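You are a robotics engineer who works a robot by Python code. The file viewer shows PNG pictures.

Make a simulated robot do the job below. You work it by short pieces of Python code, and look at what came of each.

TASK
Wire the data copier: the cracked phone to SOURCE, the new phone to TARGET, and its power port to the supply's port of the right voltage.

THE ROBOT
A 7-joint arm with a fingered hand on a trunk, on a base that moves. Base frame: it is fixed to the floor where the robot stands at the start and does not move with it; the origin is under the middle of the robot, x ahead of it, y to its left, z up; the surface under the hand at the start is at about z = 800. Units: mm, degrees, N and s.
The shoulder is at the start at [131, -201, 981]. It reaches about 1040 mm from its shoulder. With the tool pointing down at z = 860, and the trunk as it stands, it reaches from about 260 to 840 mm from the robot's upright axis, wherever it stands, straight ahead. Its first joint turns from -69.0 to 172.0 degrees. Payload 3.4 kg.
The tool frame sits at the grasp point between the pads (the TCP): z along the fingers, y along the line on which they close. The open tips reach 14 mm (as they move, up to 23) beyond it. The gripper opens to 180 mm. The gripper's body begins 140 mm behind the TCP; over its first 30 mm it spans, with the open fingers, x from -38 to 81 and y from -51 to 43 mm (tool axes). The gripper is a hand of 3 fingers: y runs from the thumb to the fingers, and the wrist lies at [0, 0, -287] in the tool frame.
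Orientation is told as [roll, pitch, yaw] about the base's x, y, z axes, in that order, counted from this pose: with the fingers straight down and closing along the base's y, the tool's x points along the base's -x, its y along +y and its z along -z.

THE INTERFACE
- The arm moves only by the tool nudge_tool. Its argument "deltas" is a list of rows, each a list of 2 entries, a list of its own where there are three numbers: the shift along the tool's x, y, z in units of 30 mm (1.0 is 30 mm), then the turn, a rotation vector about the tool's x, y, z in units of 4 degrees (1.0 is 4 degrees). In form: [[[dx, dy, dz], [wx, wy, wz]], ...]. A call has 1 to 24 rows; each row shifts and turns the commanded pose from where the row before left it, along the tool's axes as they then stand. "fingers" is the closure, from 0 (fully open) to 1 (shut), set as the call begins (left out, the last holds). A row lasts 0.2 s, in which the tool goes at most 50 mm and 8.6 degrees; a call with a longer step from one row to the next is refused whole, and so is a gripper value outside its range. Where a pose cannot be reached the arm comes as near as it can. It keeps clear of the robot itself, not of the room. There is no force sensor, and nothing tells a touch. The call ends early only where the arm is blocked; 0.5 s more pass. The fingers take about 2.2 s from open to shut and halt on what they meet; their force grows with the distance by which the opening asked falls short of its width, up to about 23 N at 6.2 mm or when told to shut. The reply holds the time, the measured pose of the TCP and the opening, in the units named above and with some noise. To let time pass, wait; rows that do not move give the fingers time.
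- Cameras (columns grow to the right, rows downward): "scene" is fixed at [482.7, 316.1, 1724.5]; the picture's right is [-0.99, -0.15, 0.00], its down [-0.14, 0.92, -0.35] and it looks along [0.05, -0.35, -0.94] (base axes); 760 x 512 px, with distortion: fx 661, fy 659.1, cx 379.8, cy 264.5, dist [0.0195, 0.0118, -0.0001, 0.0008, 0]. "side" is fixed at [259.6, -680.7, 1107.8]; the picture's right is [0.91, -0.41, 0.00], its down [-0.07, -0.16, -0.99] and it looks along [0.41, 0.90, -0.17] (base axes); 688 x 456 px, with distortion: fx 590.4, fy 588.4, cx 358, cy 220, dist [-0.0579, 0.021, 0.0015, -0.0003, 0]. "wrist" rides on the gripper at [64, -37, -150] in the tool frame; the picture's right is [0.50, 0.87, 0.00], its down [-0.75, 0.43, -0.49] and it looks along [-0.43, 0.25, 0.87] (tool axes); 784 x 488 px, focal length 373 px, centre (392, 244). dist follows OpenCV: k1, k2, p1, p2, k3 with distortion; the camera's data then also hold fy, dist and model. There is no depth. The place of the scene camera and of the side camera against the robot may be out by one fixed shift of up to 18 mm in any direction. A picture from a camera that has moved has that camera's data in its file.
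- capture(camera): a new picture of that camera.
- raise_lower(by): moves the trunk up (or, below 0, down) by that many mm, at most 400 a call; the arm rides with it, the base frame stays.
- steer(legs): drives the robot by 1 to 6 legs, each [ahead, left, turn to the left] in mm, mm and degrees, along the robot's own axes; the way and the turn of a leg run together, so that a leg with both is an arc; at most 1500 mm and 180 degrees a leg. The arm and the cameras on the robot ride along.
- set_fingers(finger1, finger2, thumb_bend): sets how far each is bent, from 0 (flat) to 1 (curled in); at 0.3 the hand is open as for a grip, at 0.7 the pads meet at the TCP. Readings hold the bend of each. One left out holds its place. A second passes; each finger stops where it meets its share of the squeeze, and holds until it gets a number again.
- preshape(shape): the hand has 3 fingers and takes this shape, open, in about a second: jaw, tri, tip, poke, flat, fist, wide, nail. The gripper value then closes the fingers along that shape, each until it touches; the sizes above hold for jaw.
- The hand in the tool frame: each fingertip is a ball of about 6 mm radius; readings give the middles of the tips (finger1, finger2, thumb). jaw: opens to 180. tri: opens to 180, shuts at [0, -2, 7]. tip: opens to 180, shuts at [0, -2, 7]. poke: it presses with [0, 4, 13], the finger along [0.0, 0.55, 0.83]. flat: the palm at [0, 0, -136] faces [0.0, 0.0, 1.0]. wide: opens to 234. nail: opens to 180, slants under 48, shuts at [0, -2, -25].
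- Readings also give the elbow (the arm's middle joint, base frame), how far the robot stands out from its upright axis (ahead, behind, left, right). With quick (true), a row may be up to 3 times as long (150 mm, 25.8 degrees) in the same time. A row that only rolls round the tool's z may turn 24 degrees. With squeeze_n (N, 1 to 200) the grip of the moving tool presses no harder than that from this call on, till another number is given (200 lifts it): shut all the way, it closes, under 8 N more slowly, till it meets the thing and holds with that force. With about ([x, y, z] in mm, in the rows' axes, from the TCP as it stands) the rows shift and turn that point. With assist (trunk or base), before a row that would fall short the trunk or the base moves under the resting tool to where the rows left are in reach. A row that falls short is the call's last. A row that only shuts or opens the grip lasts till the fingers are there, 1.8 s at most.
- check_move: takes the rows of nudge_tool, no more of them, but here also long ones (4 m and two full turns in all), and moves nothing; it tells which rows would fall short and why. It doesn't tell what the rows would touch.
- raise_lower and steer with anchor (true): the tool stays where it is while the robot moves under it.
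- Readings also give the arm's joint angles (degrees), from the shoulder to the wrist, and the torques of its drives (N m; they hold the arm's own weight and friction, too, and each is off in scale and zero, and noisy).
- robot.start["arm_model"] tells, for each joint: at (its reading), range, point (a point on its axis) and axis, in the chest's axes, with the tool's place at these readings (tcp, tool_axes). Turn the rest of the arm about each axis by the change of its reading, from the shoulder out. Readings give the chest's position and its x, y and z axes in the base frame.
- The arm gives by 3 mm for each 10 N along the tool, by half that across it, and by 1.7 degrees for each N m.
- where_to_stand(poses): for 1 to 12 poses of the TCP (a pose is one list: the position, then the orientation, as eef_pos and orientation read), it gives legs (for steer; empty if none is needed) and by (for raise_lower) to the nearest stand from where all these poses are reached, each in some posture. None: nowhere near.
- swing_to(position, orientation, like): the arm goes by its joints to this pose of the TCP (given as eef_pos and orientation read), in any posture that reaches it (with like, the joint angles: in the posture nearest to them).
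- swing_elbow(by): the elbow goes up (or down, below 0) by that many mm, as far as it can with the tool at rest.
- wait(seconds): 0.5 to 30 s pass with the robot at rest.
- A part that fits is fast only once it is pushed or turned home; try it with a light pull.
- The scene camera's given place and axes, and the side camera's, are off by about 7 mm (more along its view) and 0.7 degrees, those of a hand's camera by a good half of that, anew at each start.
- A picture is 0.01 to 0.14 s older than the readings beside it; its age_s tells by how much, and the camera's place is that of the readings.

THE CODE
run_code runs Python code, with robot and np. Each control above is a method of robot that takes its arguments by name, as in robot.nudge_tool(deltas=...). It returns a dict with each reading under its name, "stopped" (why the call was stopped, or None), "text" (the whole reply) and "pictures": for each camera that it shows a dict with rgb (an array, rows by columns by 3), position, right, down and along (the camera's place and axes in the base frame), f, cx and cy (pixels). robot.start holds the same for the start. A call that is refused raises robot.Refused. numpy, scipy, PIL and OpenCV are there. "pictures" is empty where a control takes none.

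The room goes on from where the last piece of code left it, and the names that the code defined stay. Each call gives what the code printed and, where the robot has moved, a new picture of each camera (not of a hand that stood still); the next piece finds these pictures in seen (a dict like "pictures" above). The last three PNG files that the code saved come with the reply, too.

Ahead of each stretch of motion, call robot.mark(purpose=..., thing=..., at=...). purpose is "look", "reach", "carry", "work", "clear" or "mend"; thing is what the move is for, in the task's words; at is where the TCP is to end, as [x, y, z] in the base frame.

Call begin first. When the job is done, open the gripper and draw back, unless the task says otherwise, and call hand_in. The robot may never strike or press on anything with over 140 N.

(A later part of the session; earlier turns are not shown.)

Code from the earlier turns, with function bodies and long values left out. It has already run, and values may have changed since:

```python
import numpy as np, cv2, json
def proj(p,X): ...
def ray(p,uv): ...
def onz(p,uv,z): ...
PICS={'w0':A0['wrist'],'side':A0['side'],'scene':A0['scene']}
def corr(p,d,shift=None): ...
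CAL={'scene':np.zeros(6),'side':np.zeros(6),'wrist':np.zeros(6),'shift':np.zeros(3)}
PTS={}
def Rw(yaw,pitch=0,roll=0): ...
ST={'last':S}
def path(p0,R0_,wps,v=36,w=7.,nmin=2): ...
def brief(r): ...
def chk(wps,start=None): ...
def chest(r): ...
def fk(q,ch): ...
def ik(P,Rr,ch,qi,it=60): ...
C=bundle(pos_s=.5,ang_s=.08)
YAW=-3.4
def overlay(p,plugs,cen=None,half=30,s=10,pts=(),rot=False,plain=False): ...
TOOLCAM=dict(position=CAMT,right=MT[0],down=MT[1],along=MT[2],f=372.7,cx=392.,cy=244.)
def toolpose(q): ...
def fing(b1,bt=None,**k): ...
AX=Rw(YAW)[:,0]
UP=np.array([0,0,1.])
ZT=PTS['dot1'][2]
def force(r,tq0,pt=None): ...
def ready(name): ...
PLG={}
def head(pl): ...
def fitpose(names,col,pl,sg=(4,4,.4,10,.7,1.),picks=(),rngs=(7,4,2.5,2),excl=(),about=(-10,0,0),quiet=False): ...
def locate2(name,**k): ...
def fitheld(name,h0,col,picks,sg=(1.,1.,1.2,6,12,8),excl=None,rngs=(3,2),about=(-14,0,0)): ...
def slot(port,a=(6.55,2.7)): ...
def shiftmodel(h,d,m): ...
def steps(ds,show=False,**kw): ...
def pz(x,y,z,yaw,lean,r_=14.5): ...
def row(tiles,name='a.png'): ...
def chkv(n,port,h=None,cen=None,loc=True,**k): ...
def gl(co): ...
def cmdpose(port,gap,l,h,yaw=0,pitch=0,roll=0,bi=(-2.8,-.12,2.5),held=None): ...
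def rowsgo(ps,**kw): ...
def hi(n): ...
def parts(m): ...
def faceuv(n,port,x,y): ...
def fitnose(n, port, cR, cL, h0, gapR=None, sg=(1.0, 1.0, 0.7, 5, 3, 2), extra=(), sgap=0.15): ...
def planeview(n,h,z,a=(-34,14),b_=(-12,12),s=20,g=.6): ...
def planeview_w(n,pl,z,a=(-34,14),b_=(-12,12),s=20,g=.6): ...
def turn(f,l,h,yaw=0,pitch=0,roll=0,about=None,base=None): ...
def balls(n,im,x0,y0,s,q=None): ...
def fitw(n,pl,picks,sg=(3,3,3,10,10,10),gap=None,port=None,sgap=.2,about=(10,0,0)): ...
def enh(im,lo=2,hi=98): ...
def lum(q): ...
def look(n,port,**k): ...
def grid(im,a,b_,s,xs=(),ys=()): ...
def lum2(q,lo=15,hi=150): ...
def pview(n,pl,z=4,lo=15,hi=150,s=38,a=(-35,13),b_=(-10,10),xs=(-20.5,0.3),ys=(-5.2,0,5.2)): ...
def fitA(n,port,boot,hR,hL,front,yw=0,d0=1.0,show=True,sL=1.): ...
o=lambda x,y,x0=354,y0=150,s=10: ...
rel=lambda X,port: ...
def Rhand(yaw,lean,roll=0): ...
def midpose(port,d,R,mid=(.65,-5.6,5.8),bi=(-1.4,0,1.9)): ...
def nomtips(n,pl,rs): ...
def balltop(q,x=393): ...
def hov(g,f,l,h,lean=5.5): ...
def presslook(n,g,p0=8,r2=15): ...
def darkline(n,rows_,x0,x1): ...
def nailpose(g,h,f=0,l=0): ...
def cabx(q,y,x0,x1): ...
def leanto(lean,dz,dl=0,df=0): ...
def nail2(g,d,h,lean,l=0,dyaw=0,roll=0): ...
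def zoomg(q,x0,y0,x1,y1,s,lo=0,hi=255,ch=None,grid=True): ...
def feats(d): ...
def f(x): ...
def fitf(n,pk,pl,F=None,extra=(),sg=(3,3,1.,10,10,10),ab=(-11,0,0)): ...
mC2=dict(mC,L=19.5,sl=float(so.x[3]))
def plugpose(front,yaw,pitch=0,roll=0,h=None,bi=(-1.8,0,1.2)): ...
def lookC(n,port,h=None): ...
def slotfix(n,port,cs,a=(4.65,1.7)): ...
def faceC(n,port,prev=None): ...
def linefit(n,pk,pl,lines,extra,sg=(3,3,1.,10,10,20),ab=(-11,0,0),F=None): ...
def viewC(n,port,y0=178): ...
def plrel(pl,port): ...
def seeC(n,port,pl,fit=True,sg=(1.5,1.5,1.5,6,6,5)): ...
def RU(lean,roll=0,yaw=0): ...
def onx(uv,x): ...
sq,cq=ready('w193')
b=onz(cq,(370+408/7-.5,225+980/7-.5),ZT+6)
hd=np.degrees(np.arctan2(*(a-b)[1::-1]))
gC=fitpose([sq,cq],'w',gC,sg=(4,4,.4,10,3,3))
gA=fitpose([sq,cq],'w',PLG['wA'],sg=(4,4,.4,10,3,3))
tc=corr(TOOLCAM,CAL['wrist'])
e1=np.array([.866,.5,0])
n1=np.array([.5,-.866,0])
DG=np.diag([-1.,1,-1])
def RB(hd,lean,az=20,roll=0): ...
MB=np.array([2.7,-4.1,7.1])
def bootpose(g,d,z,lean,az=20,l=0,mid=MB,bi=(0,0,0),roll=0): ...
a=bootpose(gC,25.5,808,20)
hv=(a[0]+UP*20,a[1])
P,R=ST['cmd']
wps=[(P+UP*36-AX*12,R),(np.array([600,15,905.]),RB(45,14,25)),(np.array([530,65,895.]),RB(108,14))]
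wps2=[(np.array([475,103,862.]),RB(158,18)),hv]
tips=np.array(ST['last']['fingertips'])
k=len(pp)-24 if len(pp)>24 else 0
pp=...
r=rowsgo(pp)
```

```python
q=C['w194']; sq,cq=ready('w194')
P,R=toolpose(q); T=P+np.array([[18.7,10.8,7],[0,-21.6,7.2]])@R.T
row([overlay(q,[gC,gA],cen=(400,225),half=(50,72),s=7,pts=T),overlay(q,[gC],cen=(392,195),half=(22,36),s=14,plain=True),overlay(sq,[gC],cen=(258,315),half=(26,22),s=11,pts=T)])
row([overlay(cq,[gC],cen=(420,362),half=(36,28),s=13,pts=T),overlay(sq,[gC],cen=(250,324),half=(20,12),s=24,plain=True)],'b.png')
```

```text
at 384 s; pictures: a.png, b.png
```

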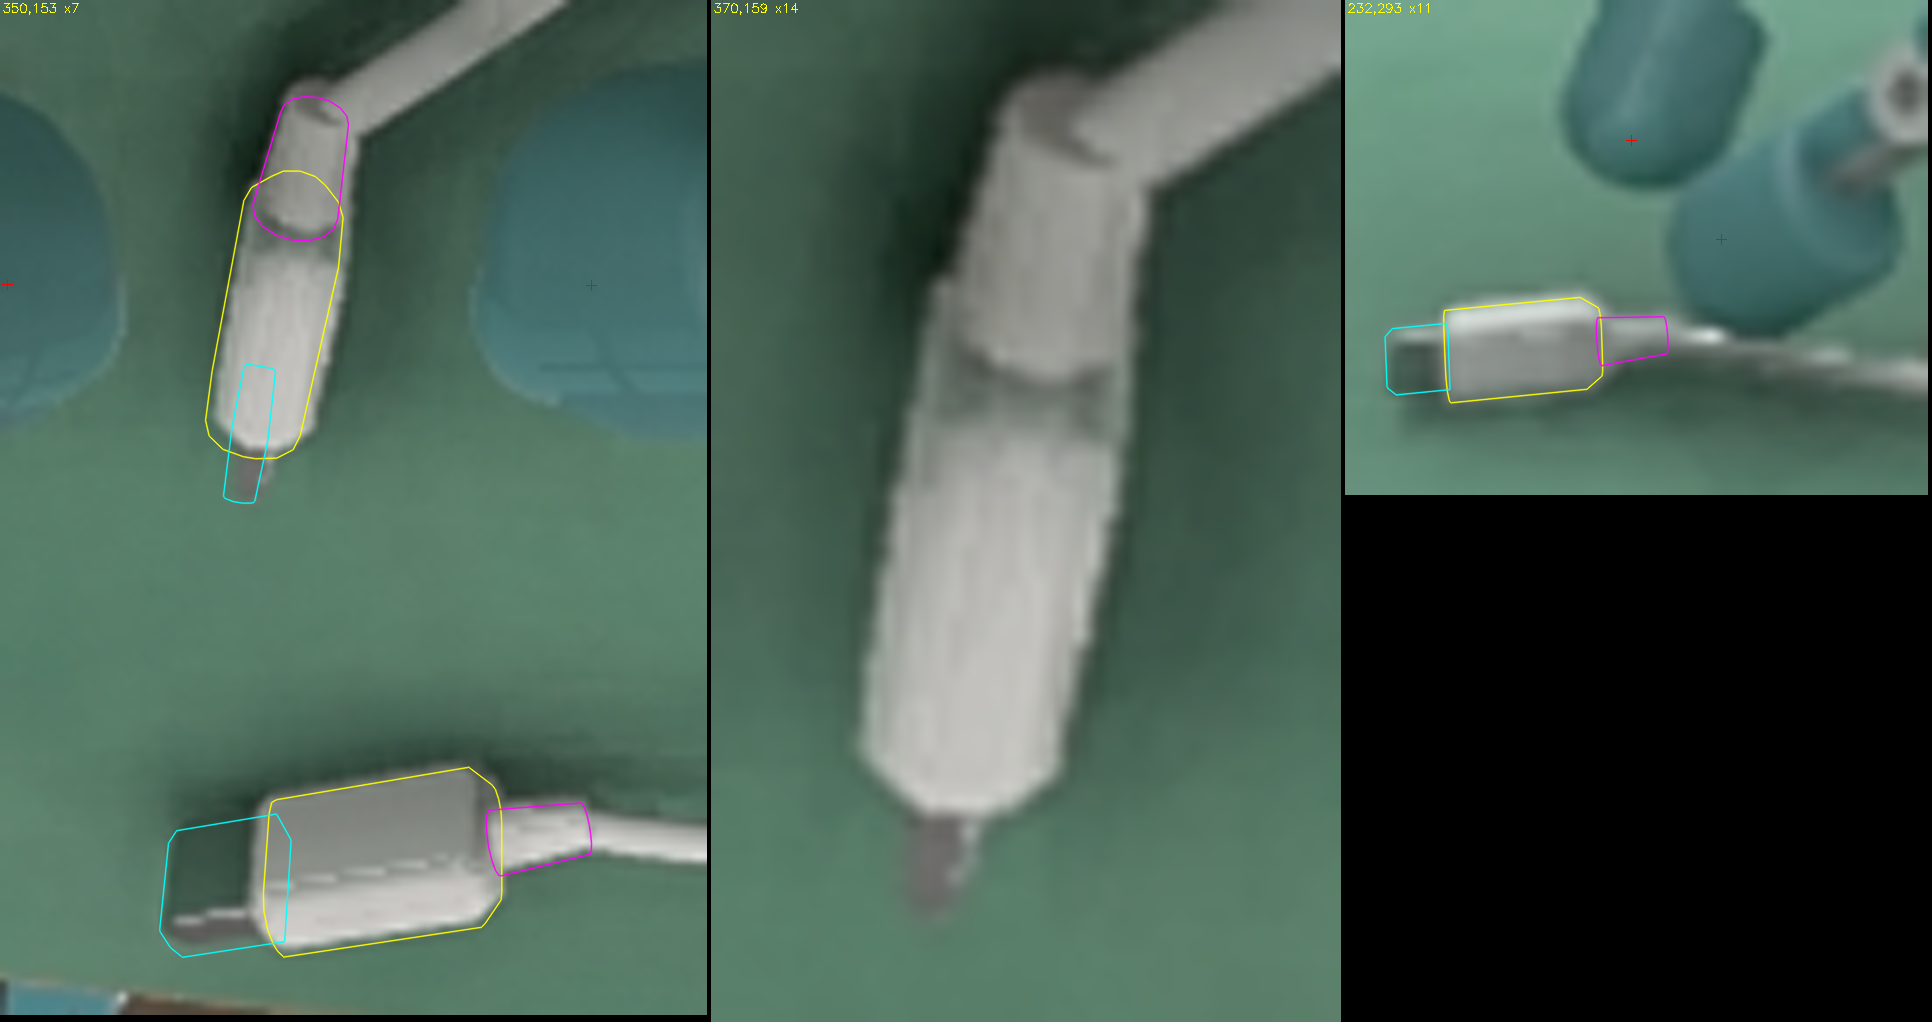

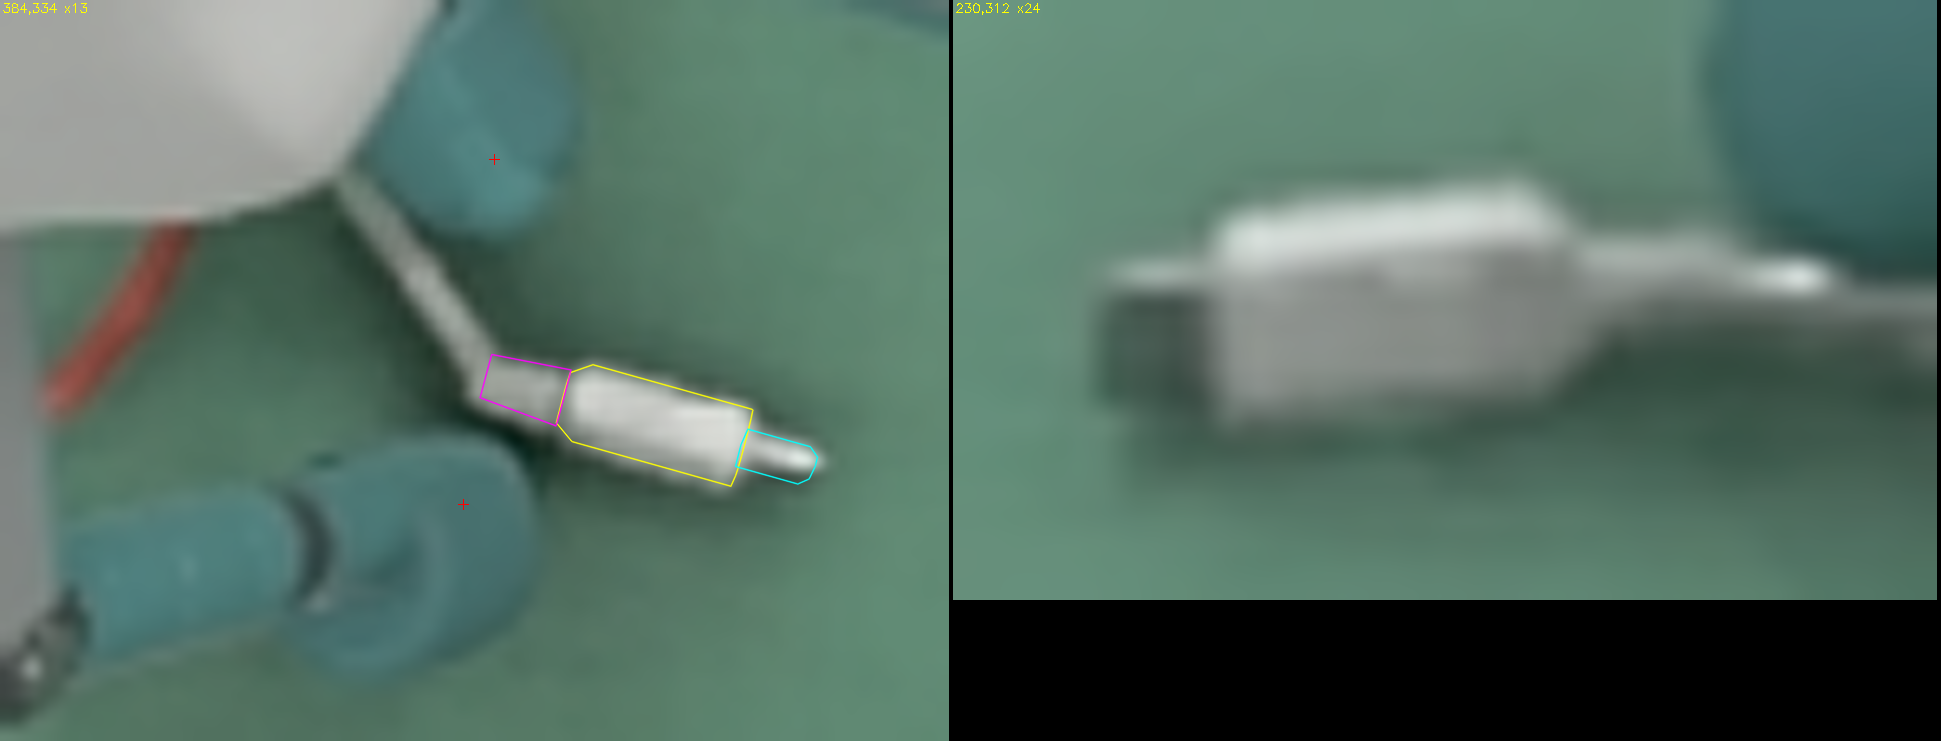

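```python
r=fing(0.678,0.66); tq0=np.array(r['joint torques'])
a=bootpose(gC,25.5,809.6,20,l=.6,bi=(-1.6,1.25,1.5)); P,R=ST['cmd']; print((a[0]-P)@Rw(head(gC)))
r=rowsgo([(P+(a[0]-P)*np.array([s,s,t]),a[1]) for s,t in ((.6,.2),(1,.55),(1,.85),(1,1))]); print('F',force(r,tq0),r['fingertips'])
def seeW(n,g,L,cen=None):
    locate2(n); q=C[n]; sq,cq=ready(n); P,R=toolpose(q); T=P+np.array(L,float)@R.T
    d=(T-g[0])@Rw(head(g)); d[:,2]=T[:,2]-ZT; print('tips (fwd,left,height)',d.round(1).tolist())
    c=g[0]-g[1][:,0]*14
    row([overlay(q,[g],cen=proj(q,c)[0],half=(30,42),s=10,pts=T),overlay(q,[g],cen=proj(q,c)[0],half=(30,42),s=10,plain=True),overlay(sq,[g],cen=proj(sq,c)[0]+[0,-6],half=(26,20),s=13,pts=T)])
    row([overlay(cq,[g],cen=proj(cq,c)[0],half=(28,24),s=15,pts=T)],'b.png')
seeW('w195',gC,[[10.3,6,7],[0,-16.5,7.2],[5.5,3.2,7],[0,-11.4,7.2]])
```

```text
bend [0.67, 0.0, 0.66] tips [[10.9, 6.1, 8.0], [-0.4, -14.6, 7.7]] centres 23.59 tq [25.75, -2.32, 8.46, -2.77, 0.8, 0.23, -0.03] None
[ -1.73   1.66 -19.9 ]
F [-0.21  0.09 -0.89] [[10.9, 6.1, 8.0], [-120.0, 68.9, -16.4], [-0.4, -14.6, 7.7]]
w195 []
w195 tool [456.81 102.62 818.12] minus cmd [0.59 0.18 2.  ] [0.27 0.09 0.  ]
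tips (fwd,left,height) [[-31.3, 13.5, 7.9], [-29.3, -11.2, 8.5], [-27.9, 9.2, 9.1], [-27.7, -6.4, 9.1]]
at 386 s; pictures: scene, wrist, side, a.png, b.png
```

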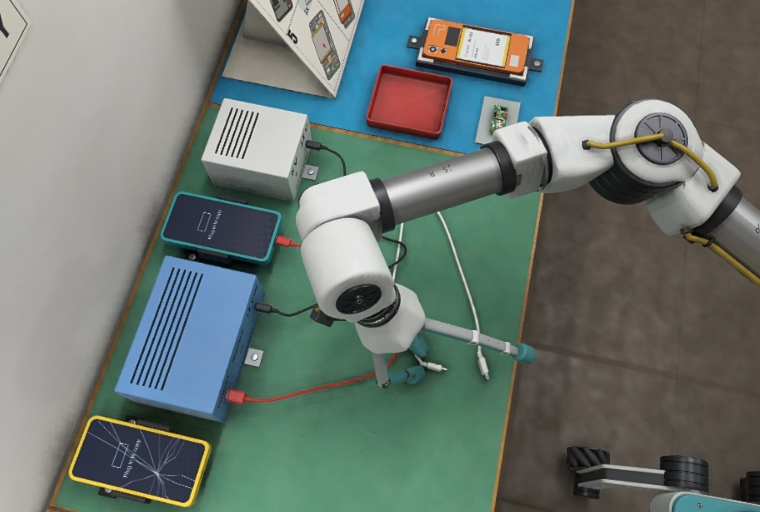

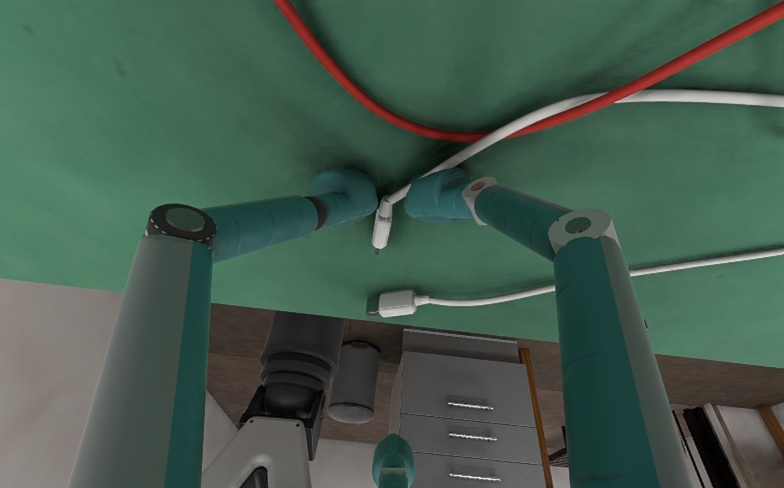

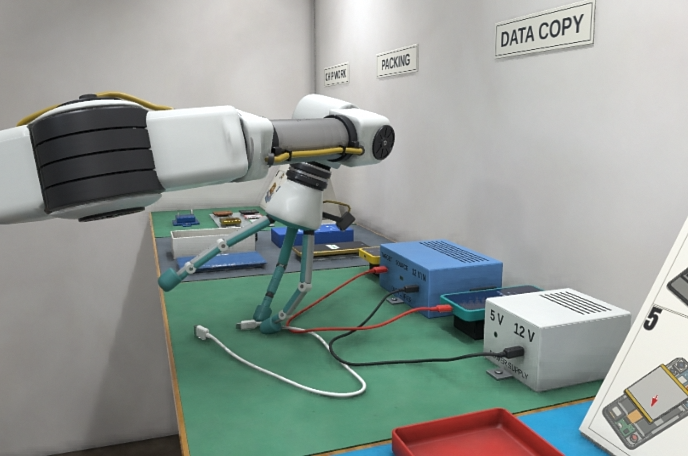

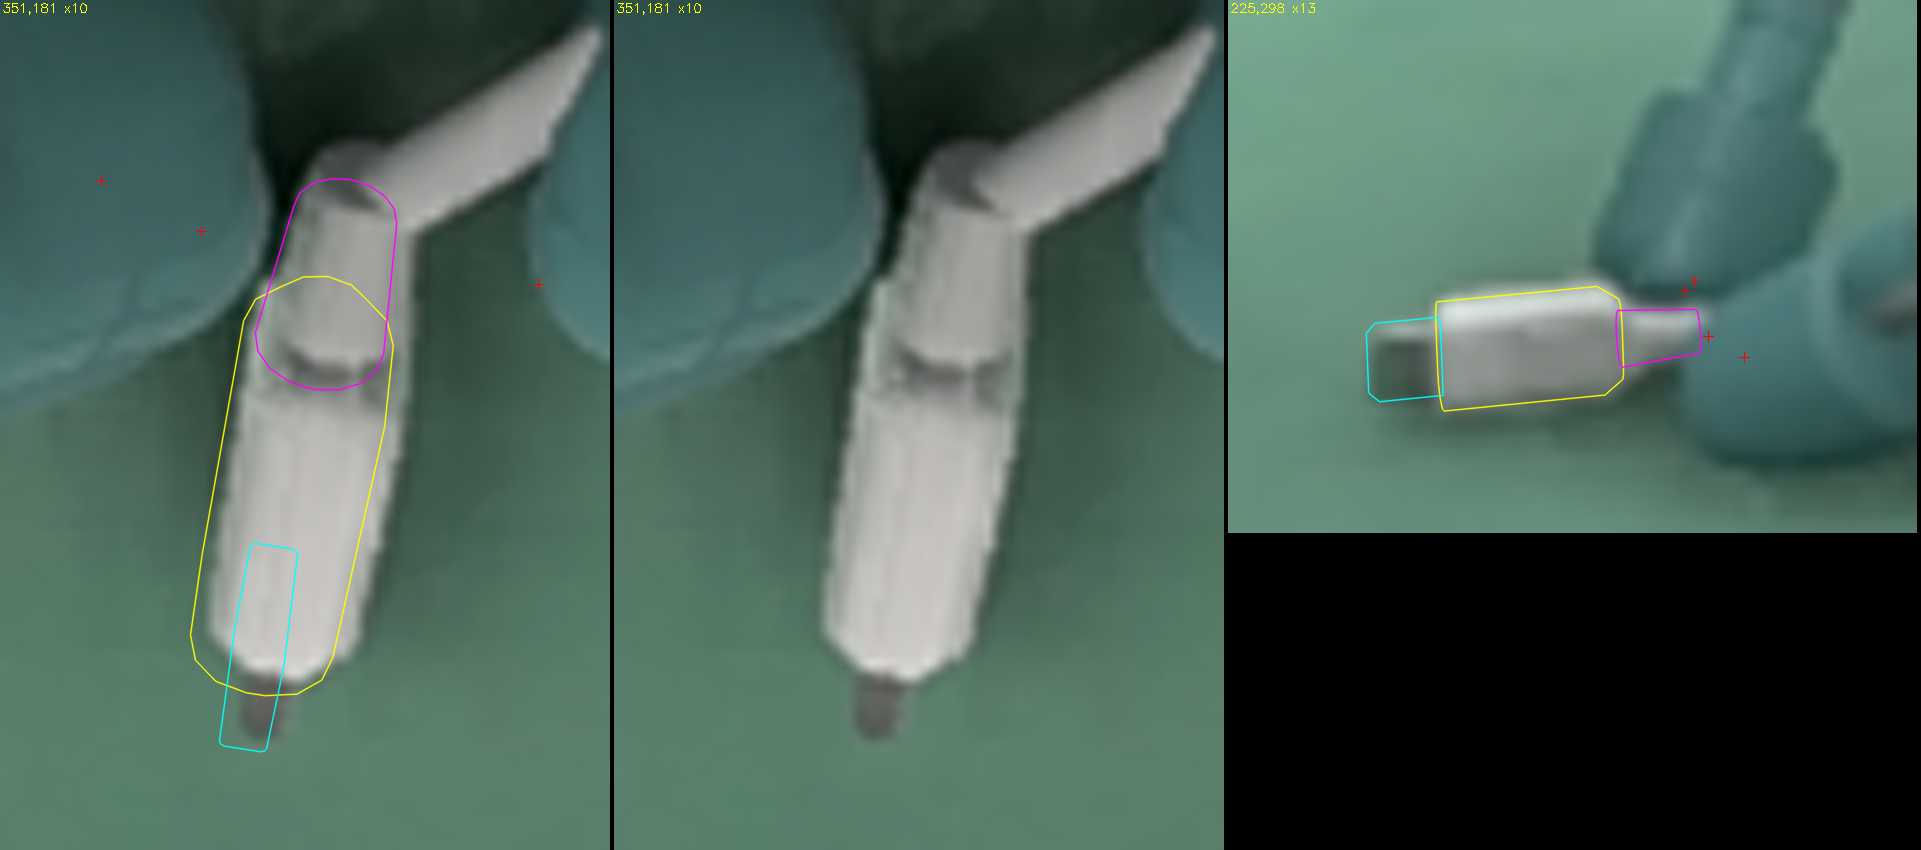

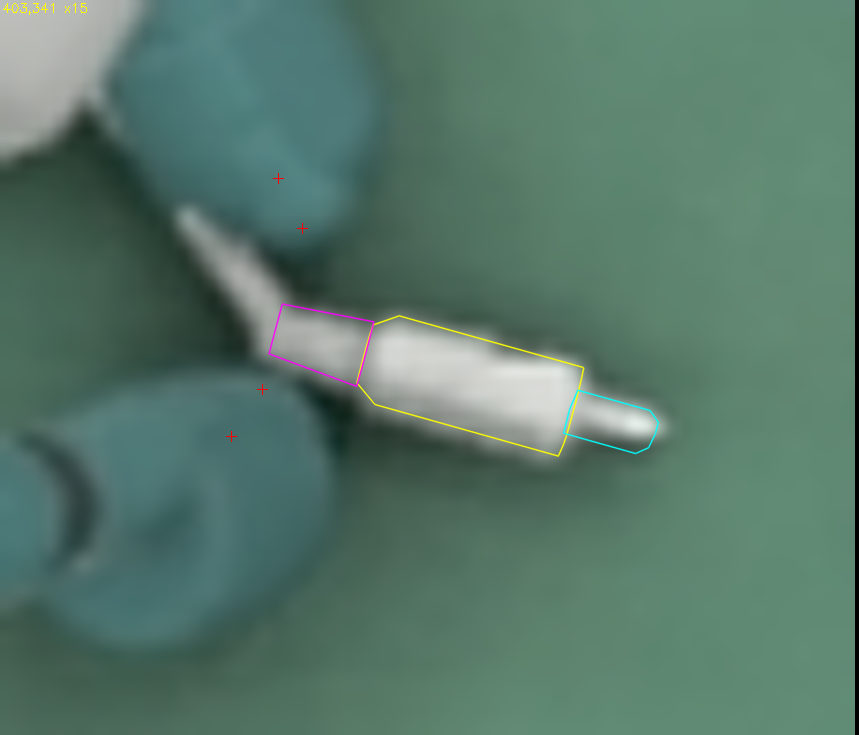

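```python
B=Rw(head(gC)); P,R=ST['cmd']
r=rowsgo([(P+B@[.8,-.3,-1.2],R),(P+B@[1.4,-.5,-2.2],R)]); print('F',force(r,tq0),r['fingertips'])
r=fing(0.70,0.68); print('F',force(r,tq0))
seeW('w196',gC,np.r_[[[5.5,3.2,7],[0,-11.4,7.2]],np.array(r['fingertips'])[[0,2]]])
```

```text
F [-2.32  1.07 -4.17] [[11.8, 7.7, 7.1], [-120.0, 68.9, -16.4], [-0.4, -14.6, 7.7]]
bend [0.7, 0.0, 0.67] tips [[4.5, 4.9, 6.7], [0.5, -10.0, 7.0]] centres 15.43 tq [24.46, -2.08, 8.06, -2.15, 0.75, 0.05, -0.03] None
F [-0.51  0.72 -2.27]
w196 []
w196 tool [453.19 102.72 816.11] minus cmd [-1.7  -0.37  2.19] [ 0.31 -0.01 -0.  ]
tips (fwd,left,height) [[-24.3, 9.5, 7.1], [-24.1, -6.1, 7.1], [-23.0, 10.8, 7.9], [-24.2, -4.6, 7.3]]
at 390 s; pictures: scene, wrist, side, a.png, b.png
```

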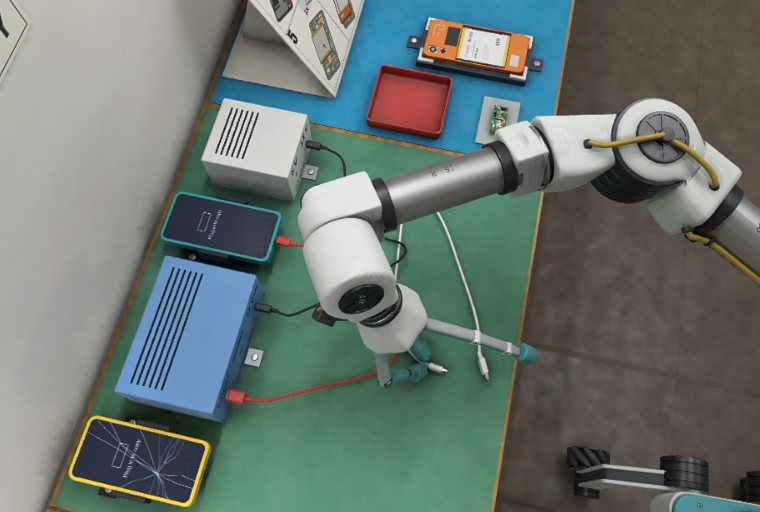

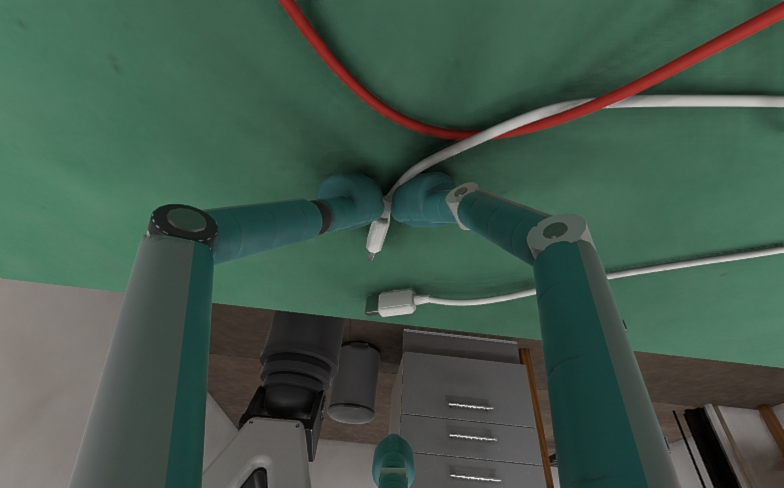

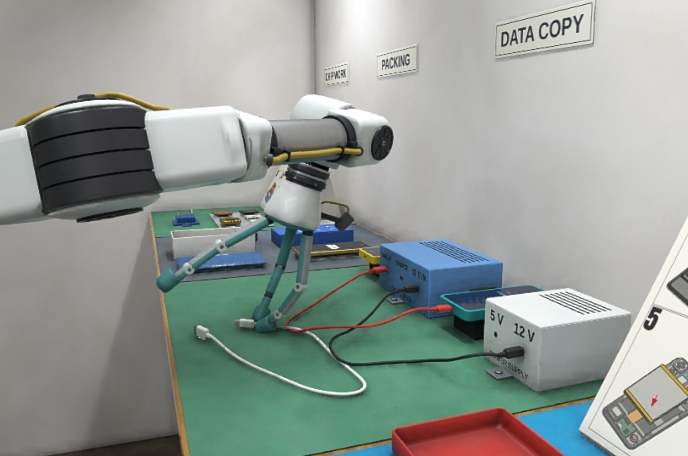

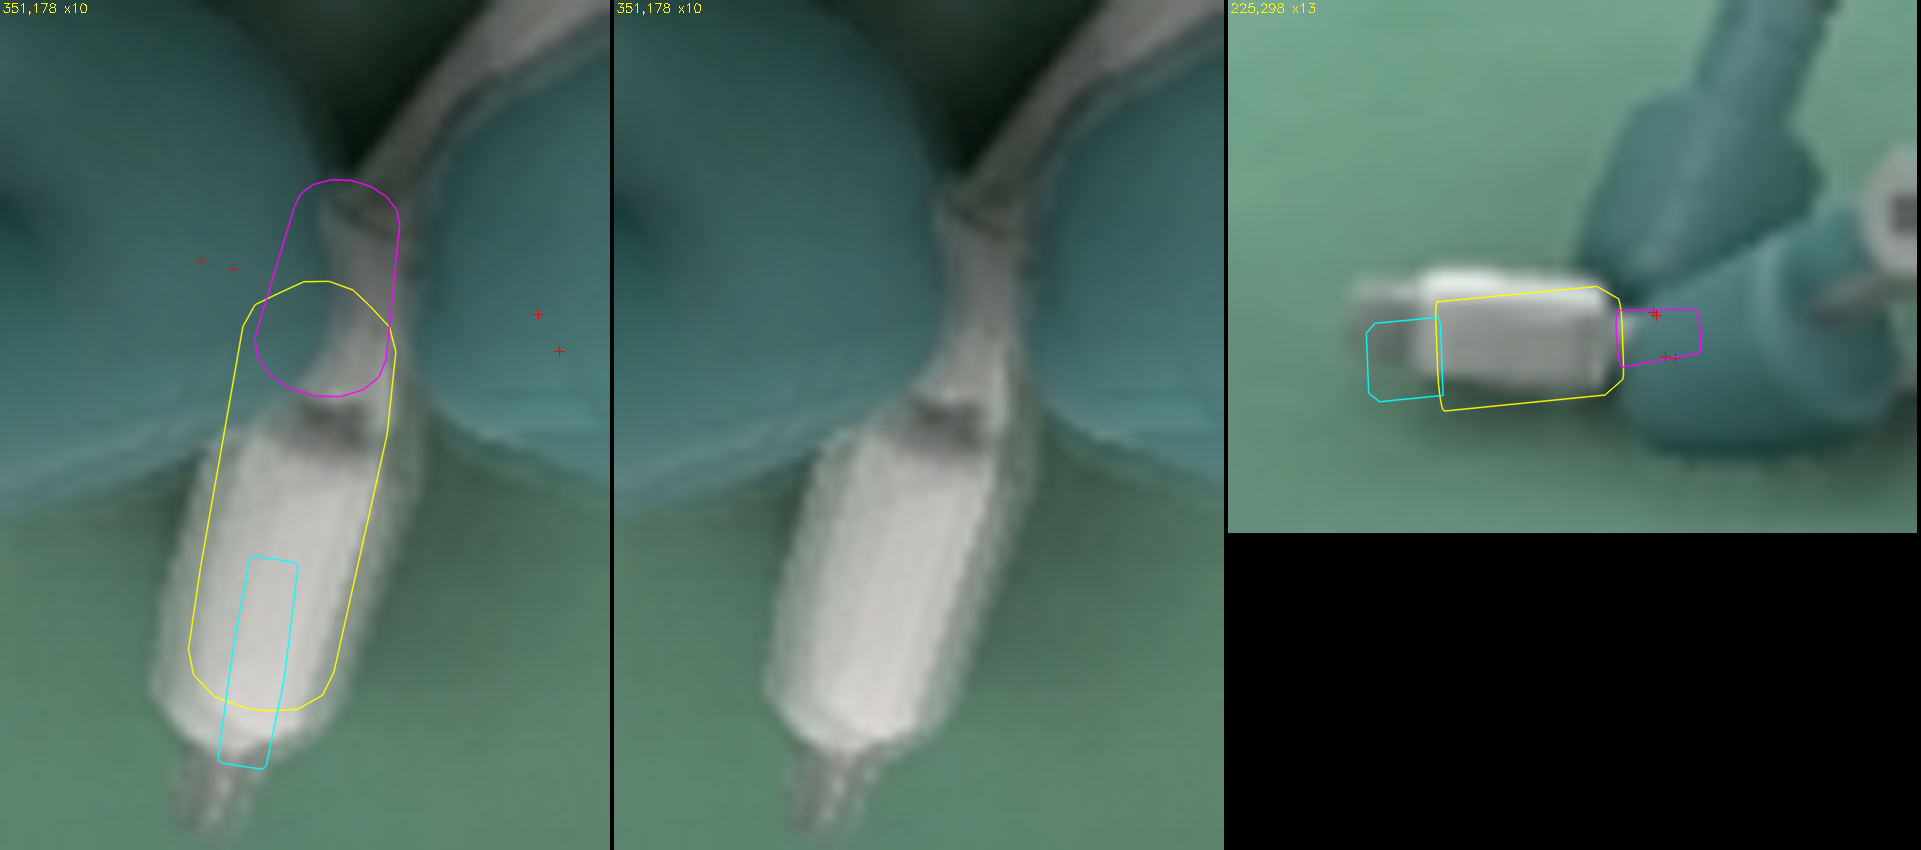

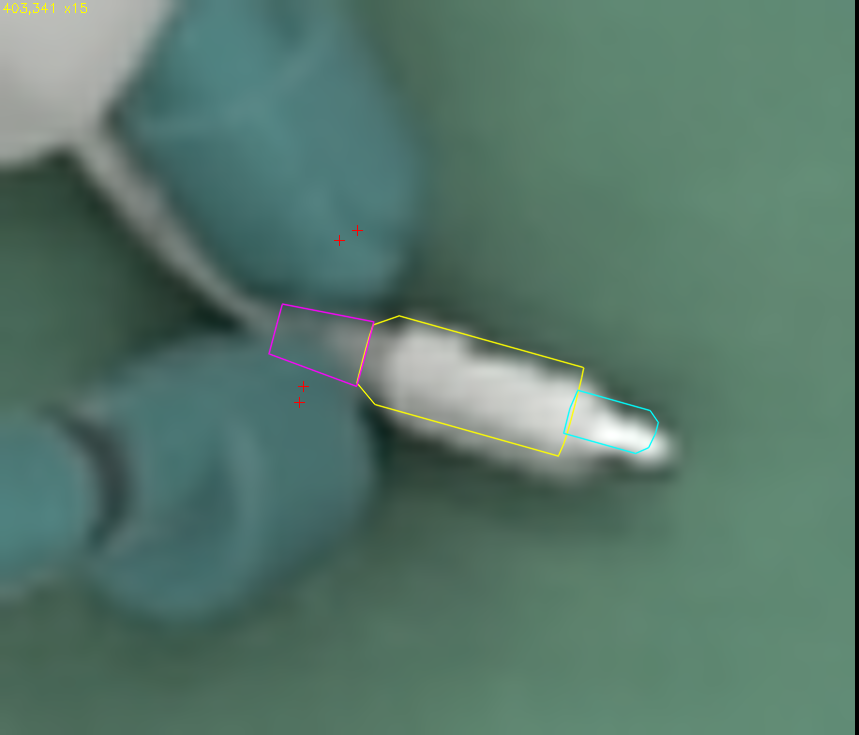

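```python
P,R=ST['cmd']
robot.mark(purpose='carry',thing='white data cable, small plug: roll it flat in the fingers',at=(P+UP*9).round(0).tolist())
r=rowsgo([(P+UP*3.5,R),(P+UP*9,R)]); print(r['fingertips'])
locate2('w197')
r=fing(0.711,0.68)
def seeH(ns,g=None):
    ts=[]
    for n in ns:
        ts.append(zoomg(C[n],352,186,412,272,9,15,215,grid=False))
    sq,cq=ready(ns[-1]); P,R=toolpose(C[ns[-1]]); c=P+R@np.array([-10,0,10.])
    row(ts); row([overlay(sq,[],cen=proj(sq,c)[0],half=(24,18),s=18),overlay(cq,[],cen=proj(cq,c)[0],half=(24,18),s=18)],'b.png')
locate2('w198'); seeH(['w196','w197','w198'])
```

```text
[[5.0, 3.2, 7.1], [-120.0, 68.9, -16.4], [0.1, -10.9, 7.8]]
w197 []
w197 tool [453.47 105.18 825.35] minus cmd [-1.41  2.09  2.43] [ 0.36 -0.02  0.04]
bend [0.71, 0.0, 0.68] tips [[3.0, 2.1, 5.2], [0.1, -10.9, 7.8]] centres 13.57 tq [25.42, -1.89, 8.38, -2.59, 0.78, 0.24, -0.08] None
w198 []
w198 tool [453.46 105.21 825.26] minus cmd [-1.42  2.12  2.34] [ 0.35 -0.01  0.05]
at 392 s; pictures: scene, wrist, side, a.png, b.png
```

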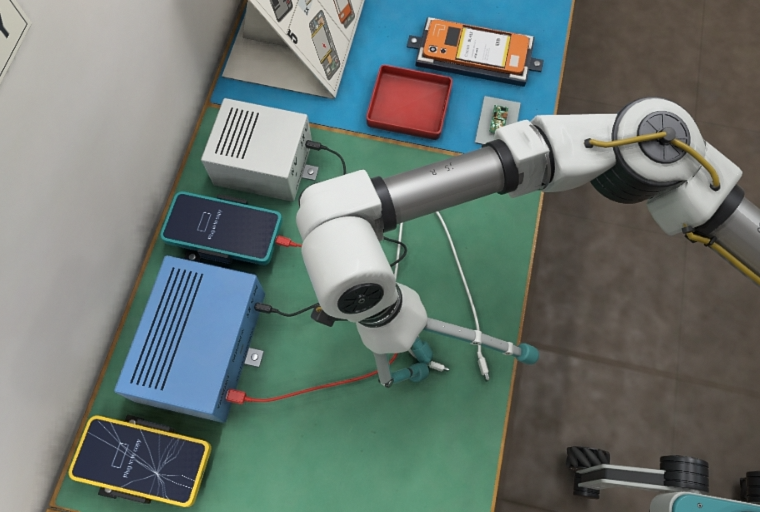

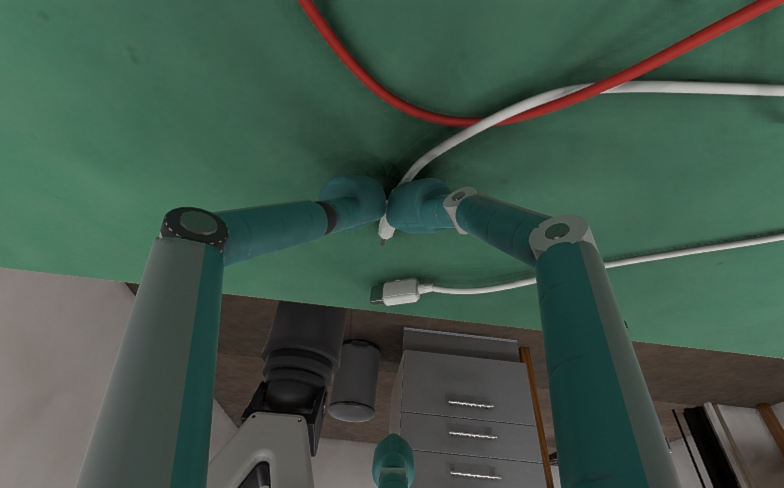

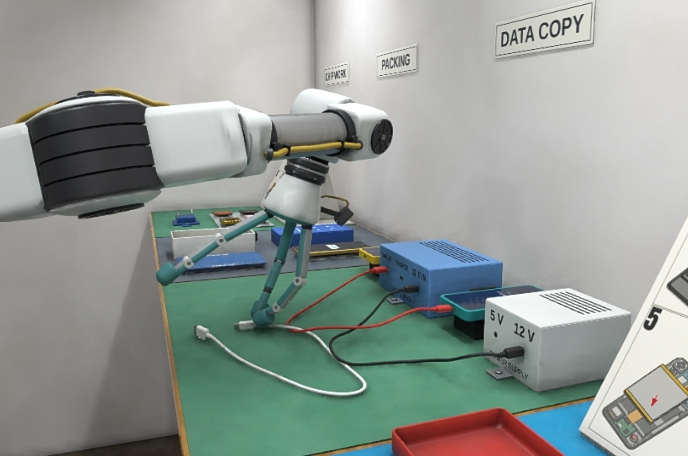

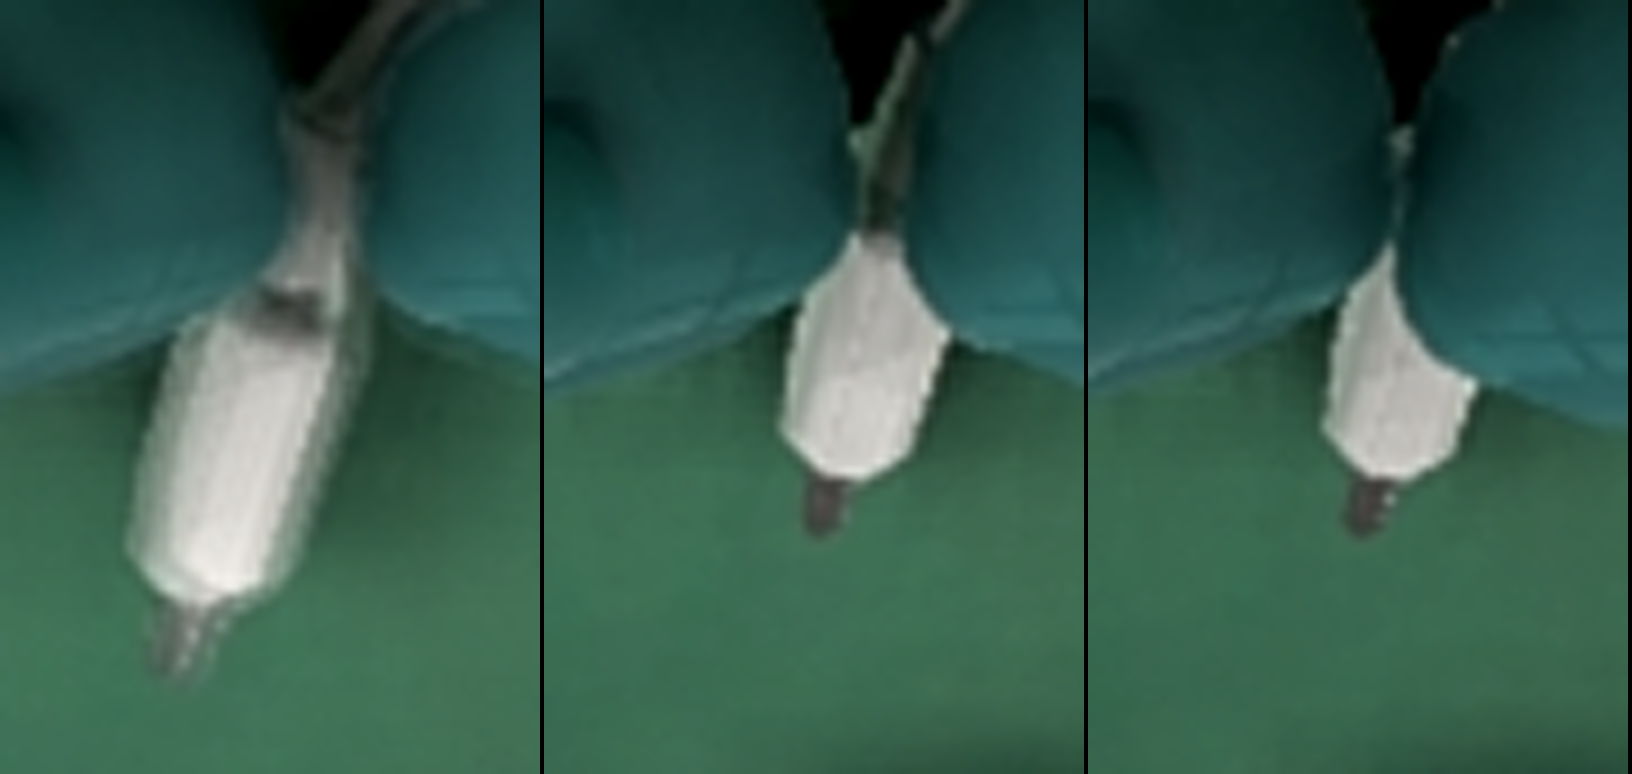

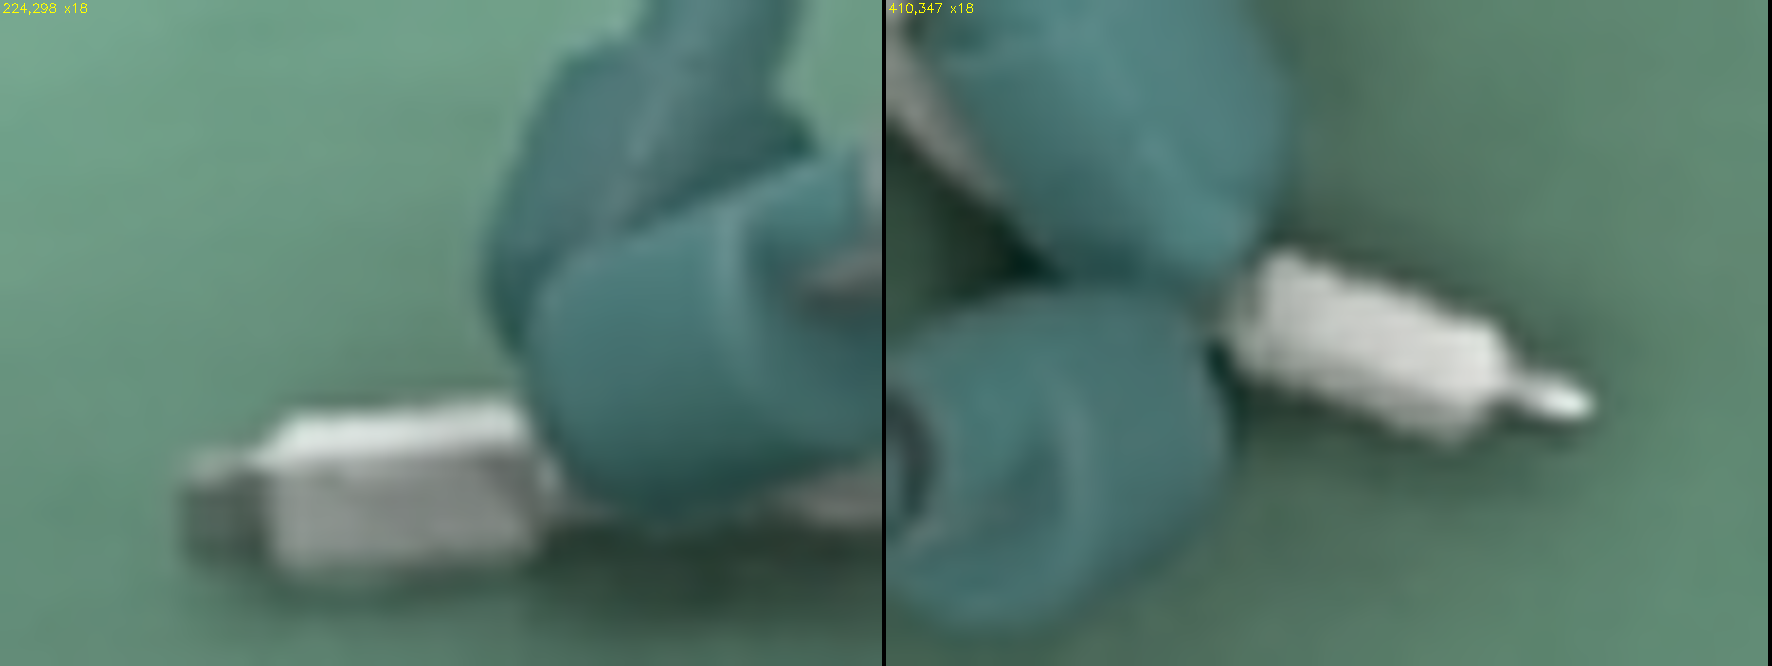

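```python
sq,cq=ready('w198'); q=C['w198']
g0=(gC[0]+gC[1][:,0]*1.0,Rw(169,0,90),mC2)
gC2=fitpose([sq,cq],'w',g0,sg=(3,3,.3,8,2,2),excl=())
row([overlay(sq,[gC2],half=(20,14),s=15),overlay(cq,[gC2],half=(20,14),s=15),overlay(q,[gC2],half=(22,28),s=10)])
F1=np.array([.3,2.,1.8]); TH=np.array([0,-14.5,7.4]); MP=(F1+TH)/2
def Qp(f1=F1,th=TH):
    p=(f1-th)/np.linalg.norm(f1-th); z=np.array([0,0,1.]); z=z-p*(z@p); z/=np.linalg.norm(z)
    return np.array([np.cross(p,-z),p,-z])      # rows: plug fwd, left, up in tool axes
def RF(hd,lean,roll=0,pitch=0): return Rw(hd,pitch,roll)@Rw(0,-lean,0)@Qp()
def facepose(g,d,z,lean,l=0,bi=(0,0,0)):
    y=head(g); R=RF(y,lean); P=g[0]+Rw(y)@np.array([-d,l,0]); P[2]=z
    return P-R@MP-np.array(bi),R
HP={'thK':(0,-59,-72),'thB':(0,-33,-136),'f1K2':(26,15,-26),'f1K1':(43,25,-69),'f2tip':(-120,69,-16),'f2K':(-75,43,-85),'cam':(64,-37,-150),'palm':(0,0,-140),'wrist':(0,0,-287)}
for lean in (22,):
    a=facepose(gC2,14,808.3,lean)
    print({k:np.r_[((a[0]+a[1]@v-gC2[0])@Rw(head(gC2)))[:2],(a[0]+a[1]@v)[2]-801.6].round(0).tolist() for k,v in HP.items()})
    Rf=RF(YAW,lean,90); b=(PTS['pyel']-AX*19-Rf@MP,Rf)
    print({k:np.r_[((b[0]+b[1]@v-PTS['pyel'])@Rw(YAW))[:2],(b[0]+b[1]@v)[2]-801.6].round(0).tolist() for k,v in HP.items()})
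    wps=[a,(a[0]+UP*50,a[1]),(np.array([490,190,890.]),RF(100,lean,20)),(np.array([580,275,890.]),RF(35,lean,60)),(b[0]-AX*20+UP*25,Rf),b,(b[0]+AX*10,Rf)]
    chk(wps,ST['cmd'])
    ch=chest(ST['last']); qq=np.array(ST['last']['joint angles'],float)
    for w in wps:
        qq,ok=ik(w[0],w[1],ch,qq); print(ok,qq.round(0),fk(qq,ch)[2][3].round(0))
print(ST['last']['stands out'],ST['last']['robot x, y, heading'])
```

```text
dx [-0.    0.78  0.11  0.3  -0.11  0.  ] P [429.79 109.19 807.85] ypr [169.3   -0.11  90.  ] n [10, 11] rms [0.24, 0.17] picks [] sd [3.   0.5  0.28 3.13 1.81 2.  ]
{'thK': [-48.0, -25.0, 89.0], 'thB': [-67.0, 20.0, 138.0], 'f1K2': [-46.0, 30.0, 18.0], 'f1K1': [-75.0, 54.0, 46.0], 'f2tip': [100.0, 76.0, 49.0], 'f2K': [30.0, 74.0, 100.0], 'cam': [-132.0, 22.0, 127.0], 'palm': [-64.0, 52.0, 132.0], 'wrist': [-116.0, 100.0, 261.0]}
{'thK': [-53.0, -83.0, 14.0], 'thB': [-72.0, -131.0, 59.0], 'f1K2': [-51.0, -11.0, 69.0], 'f1K1': [-80.0, -39.0, 93.0], 'f2tip': [95.0, -42.0, 115.0], 'f2K': [25.0, -93.0, 113.0], 'cam': [-137.0, -120.0, 61.0], 'palm': [-69.0, -125.0, 91.0], 'wrist': [-121.0, -254.0, 139.0]}
every row is in reach
fingertips at the last pose, as now bent (base frame): [[700.0, 307.0, 849.0], [812.0, 253.0, 917.0], [701.0, 303.0, 838.0]]
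True [120.  48. -96.  72. -57.  98. -48.] [ 213. -179. 1019.]
True [124.  47. -95.  70. -55. 102. -47.] [ 215. -172. 1040.]
True [ 134.   39. -103.   73.  -55.   87.   32.] [ 233. -131. 1095.]
True [ 125.   30. -106.   55.  -33.   76.   88.] [ 275.  -81. 1051.]
True [108.  40. -96.  73. -22.  32. 105.] [ 249. -137.  958.]
True [105.  37. -94.  67. -20.  34. 101.] [ 258. -120.  941.]
True [105.  35. -94.  64. -20.  35. 100.] [ 263. -112.  940.]
[832.0, 272.0, 260.0, 475.0] [-201.9, 285.7, -0.1]
at 392 s; pictures: scene, wrist, side, a.png
```

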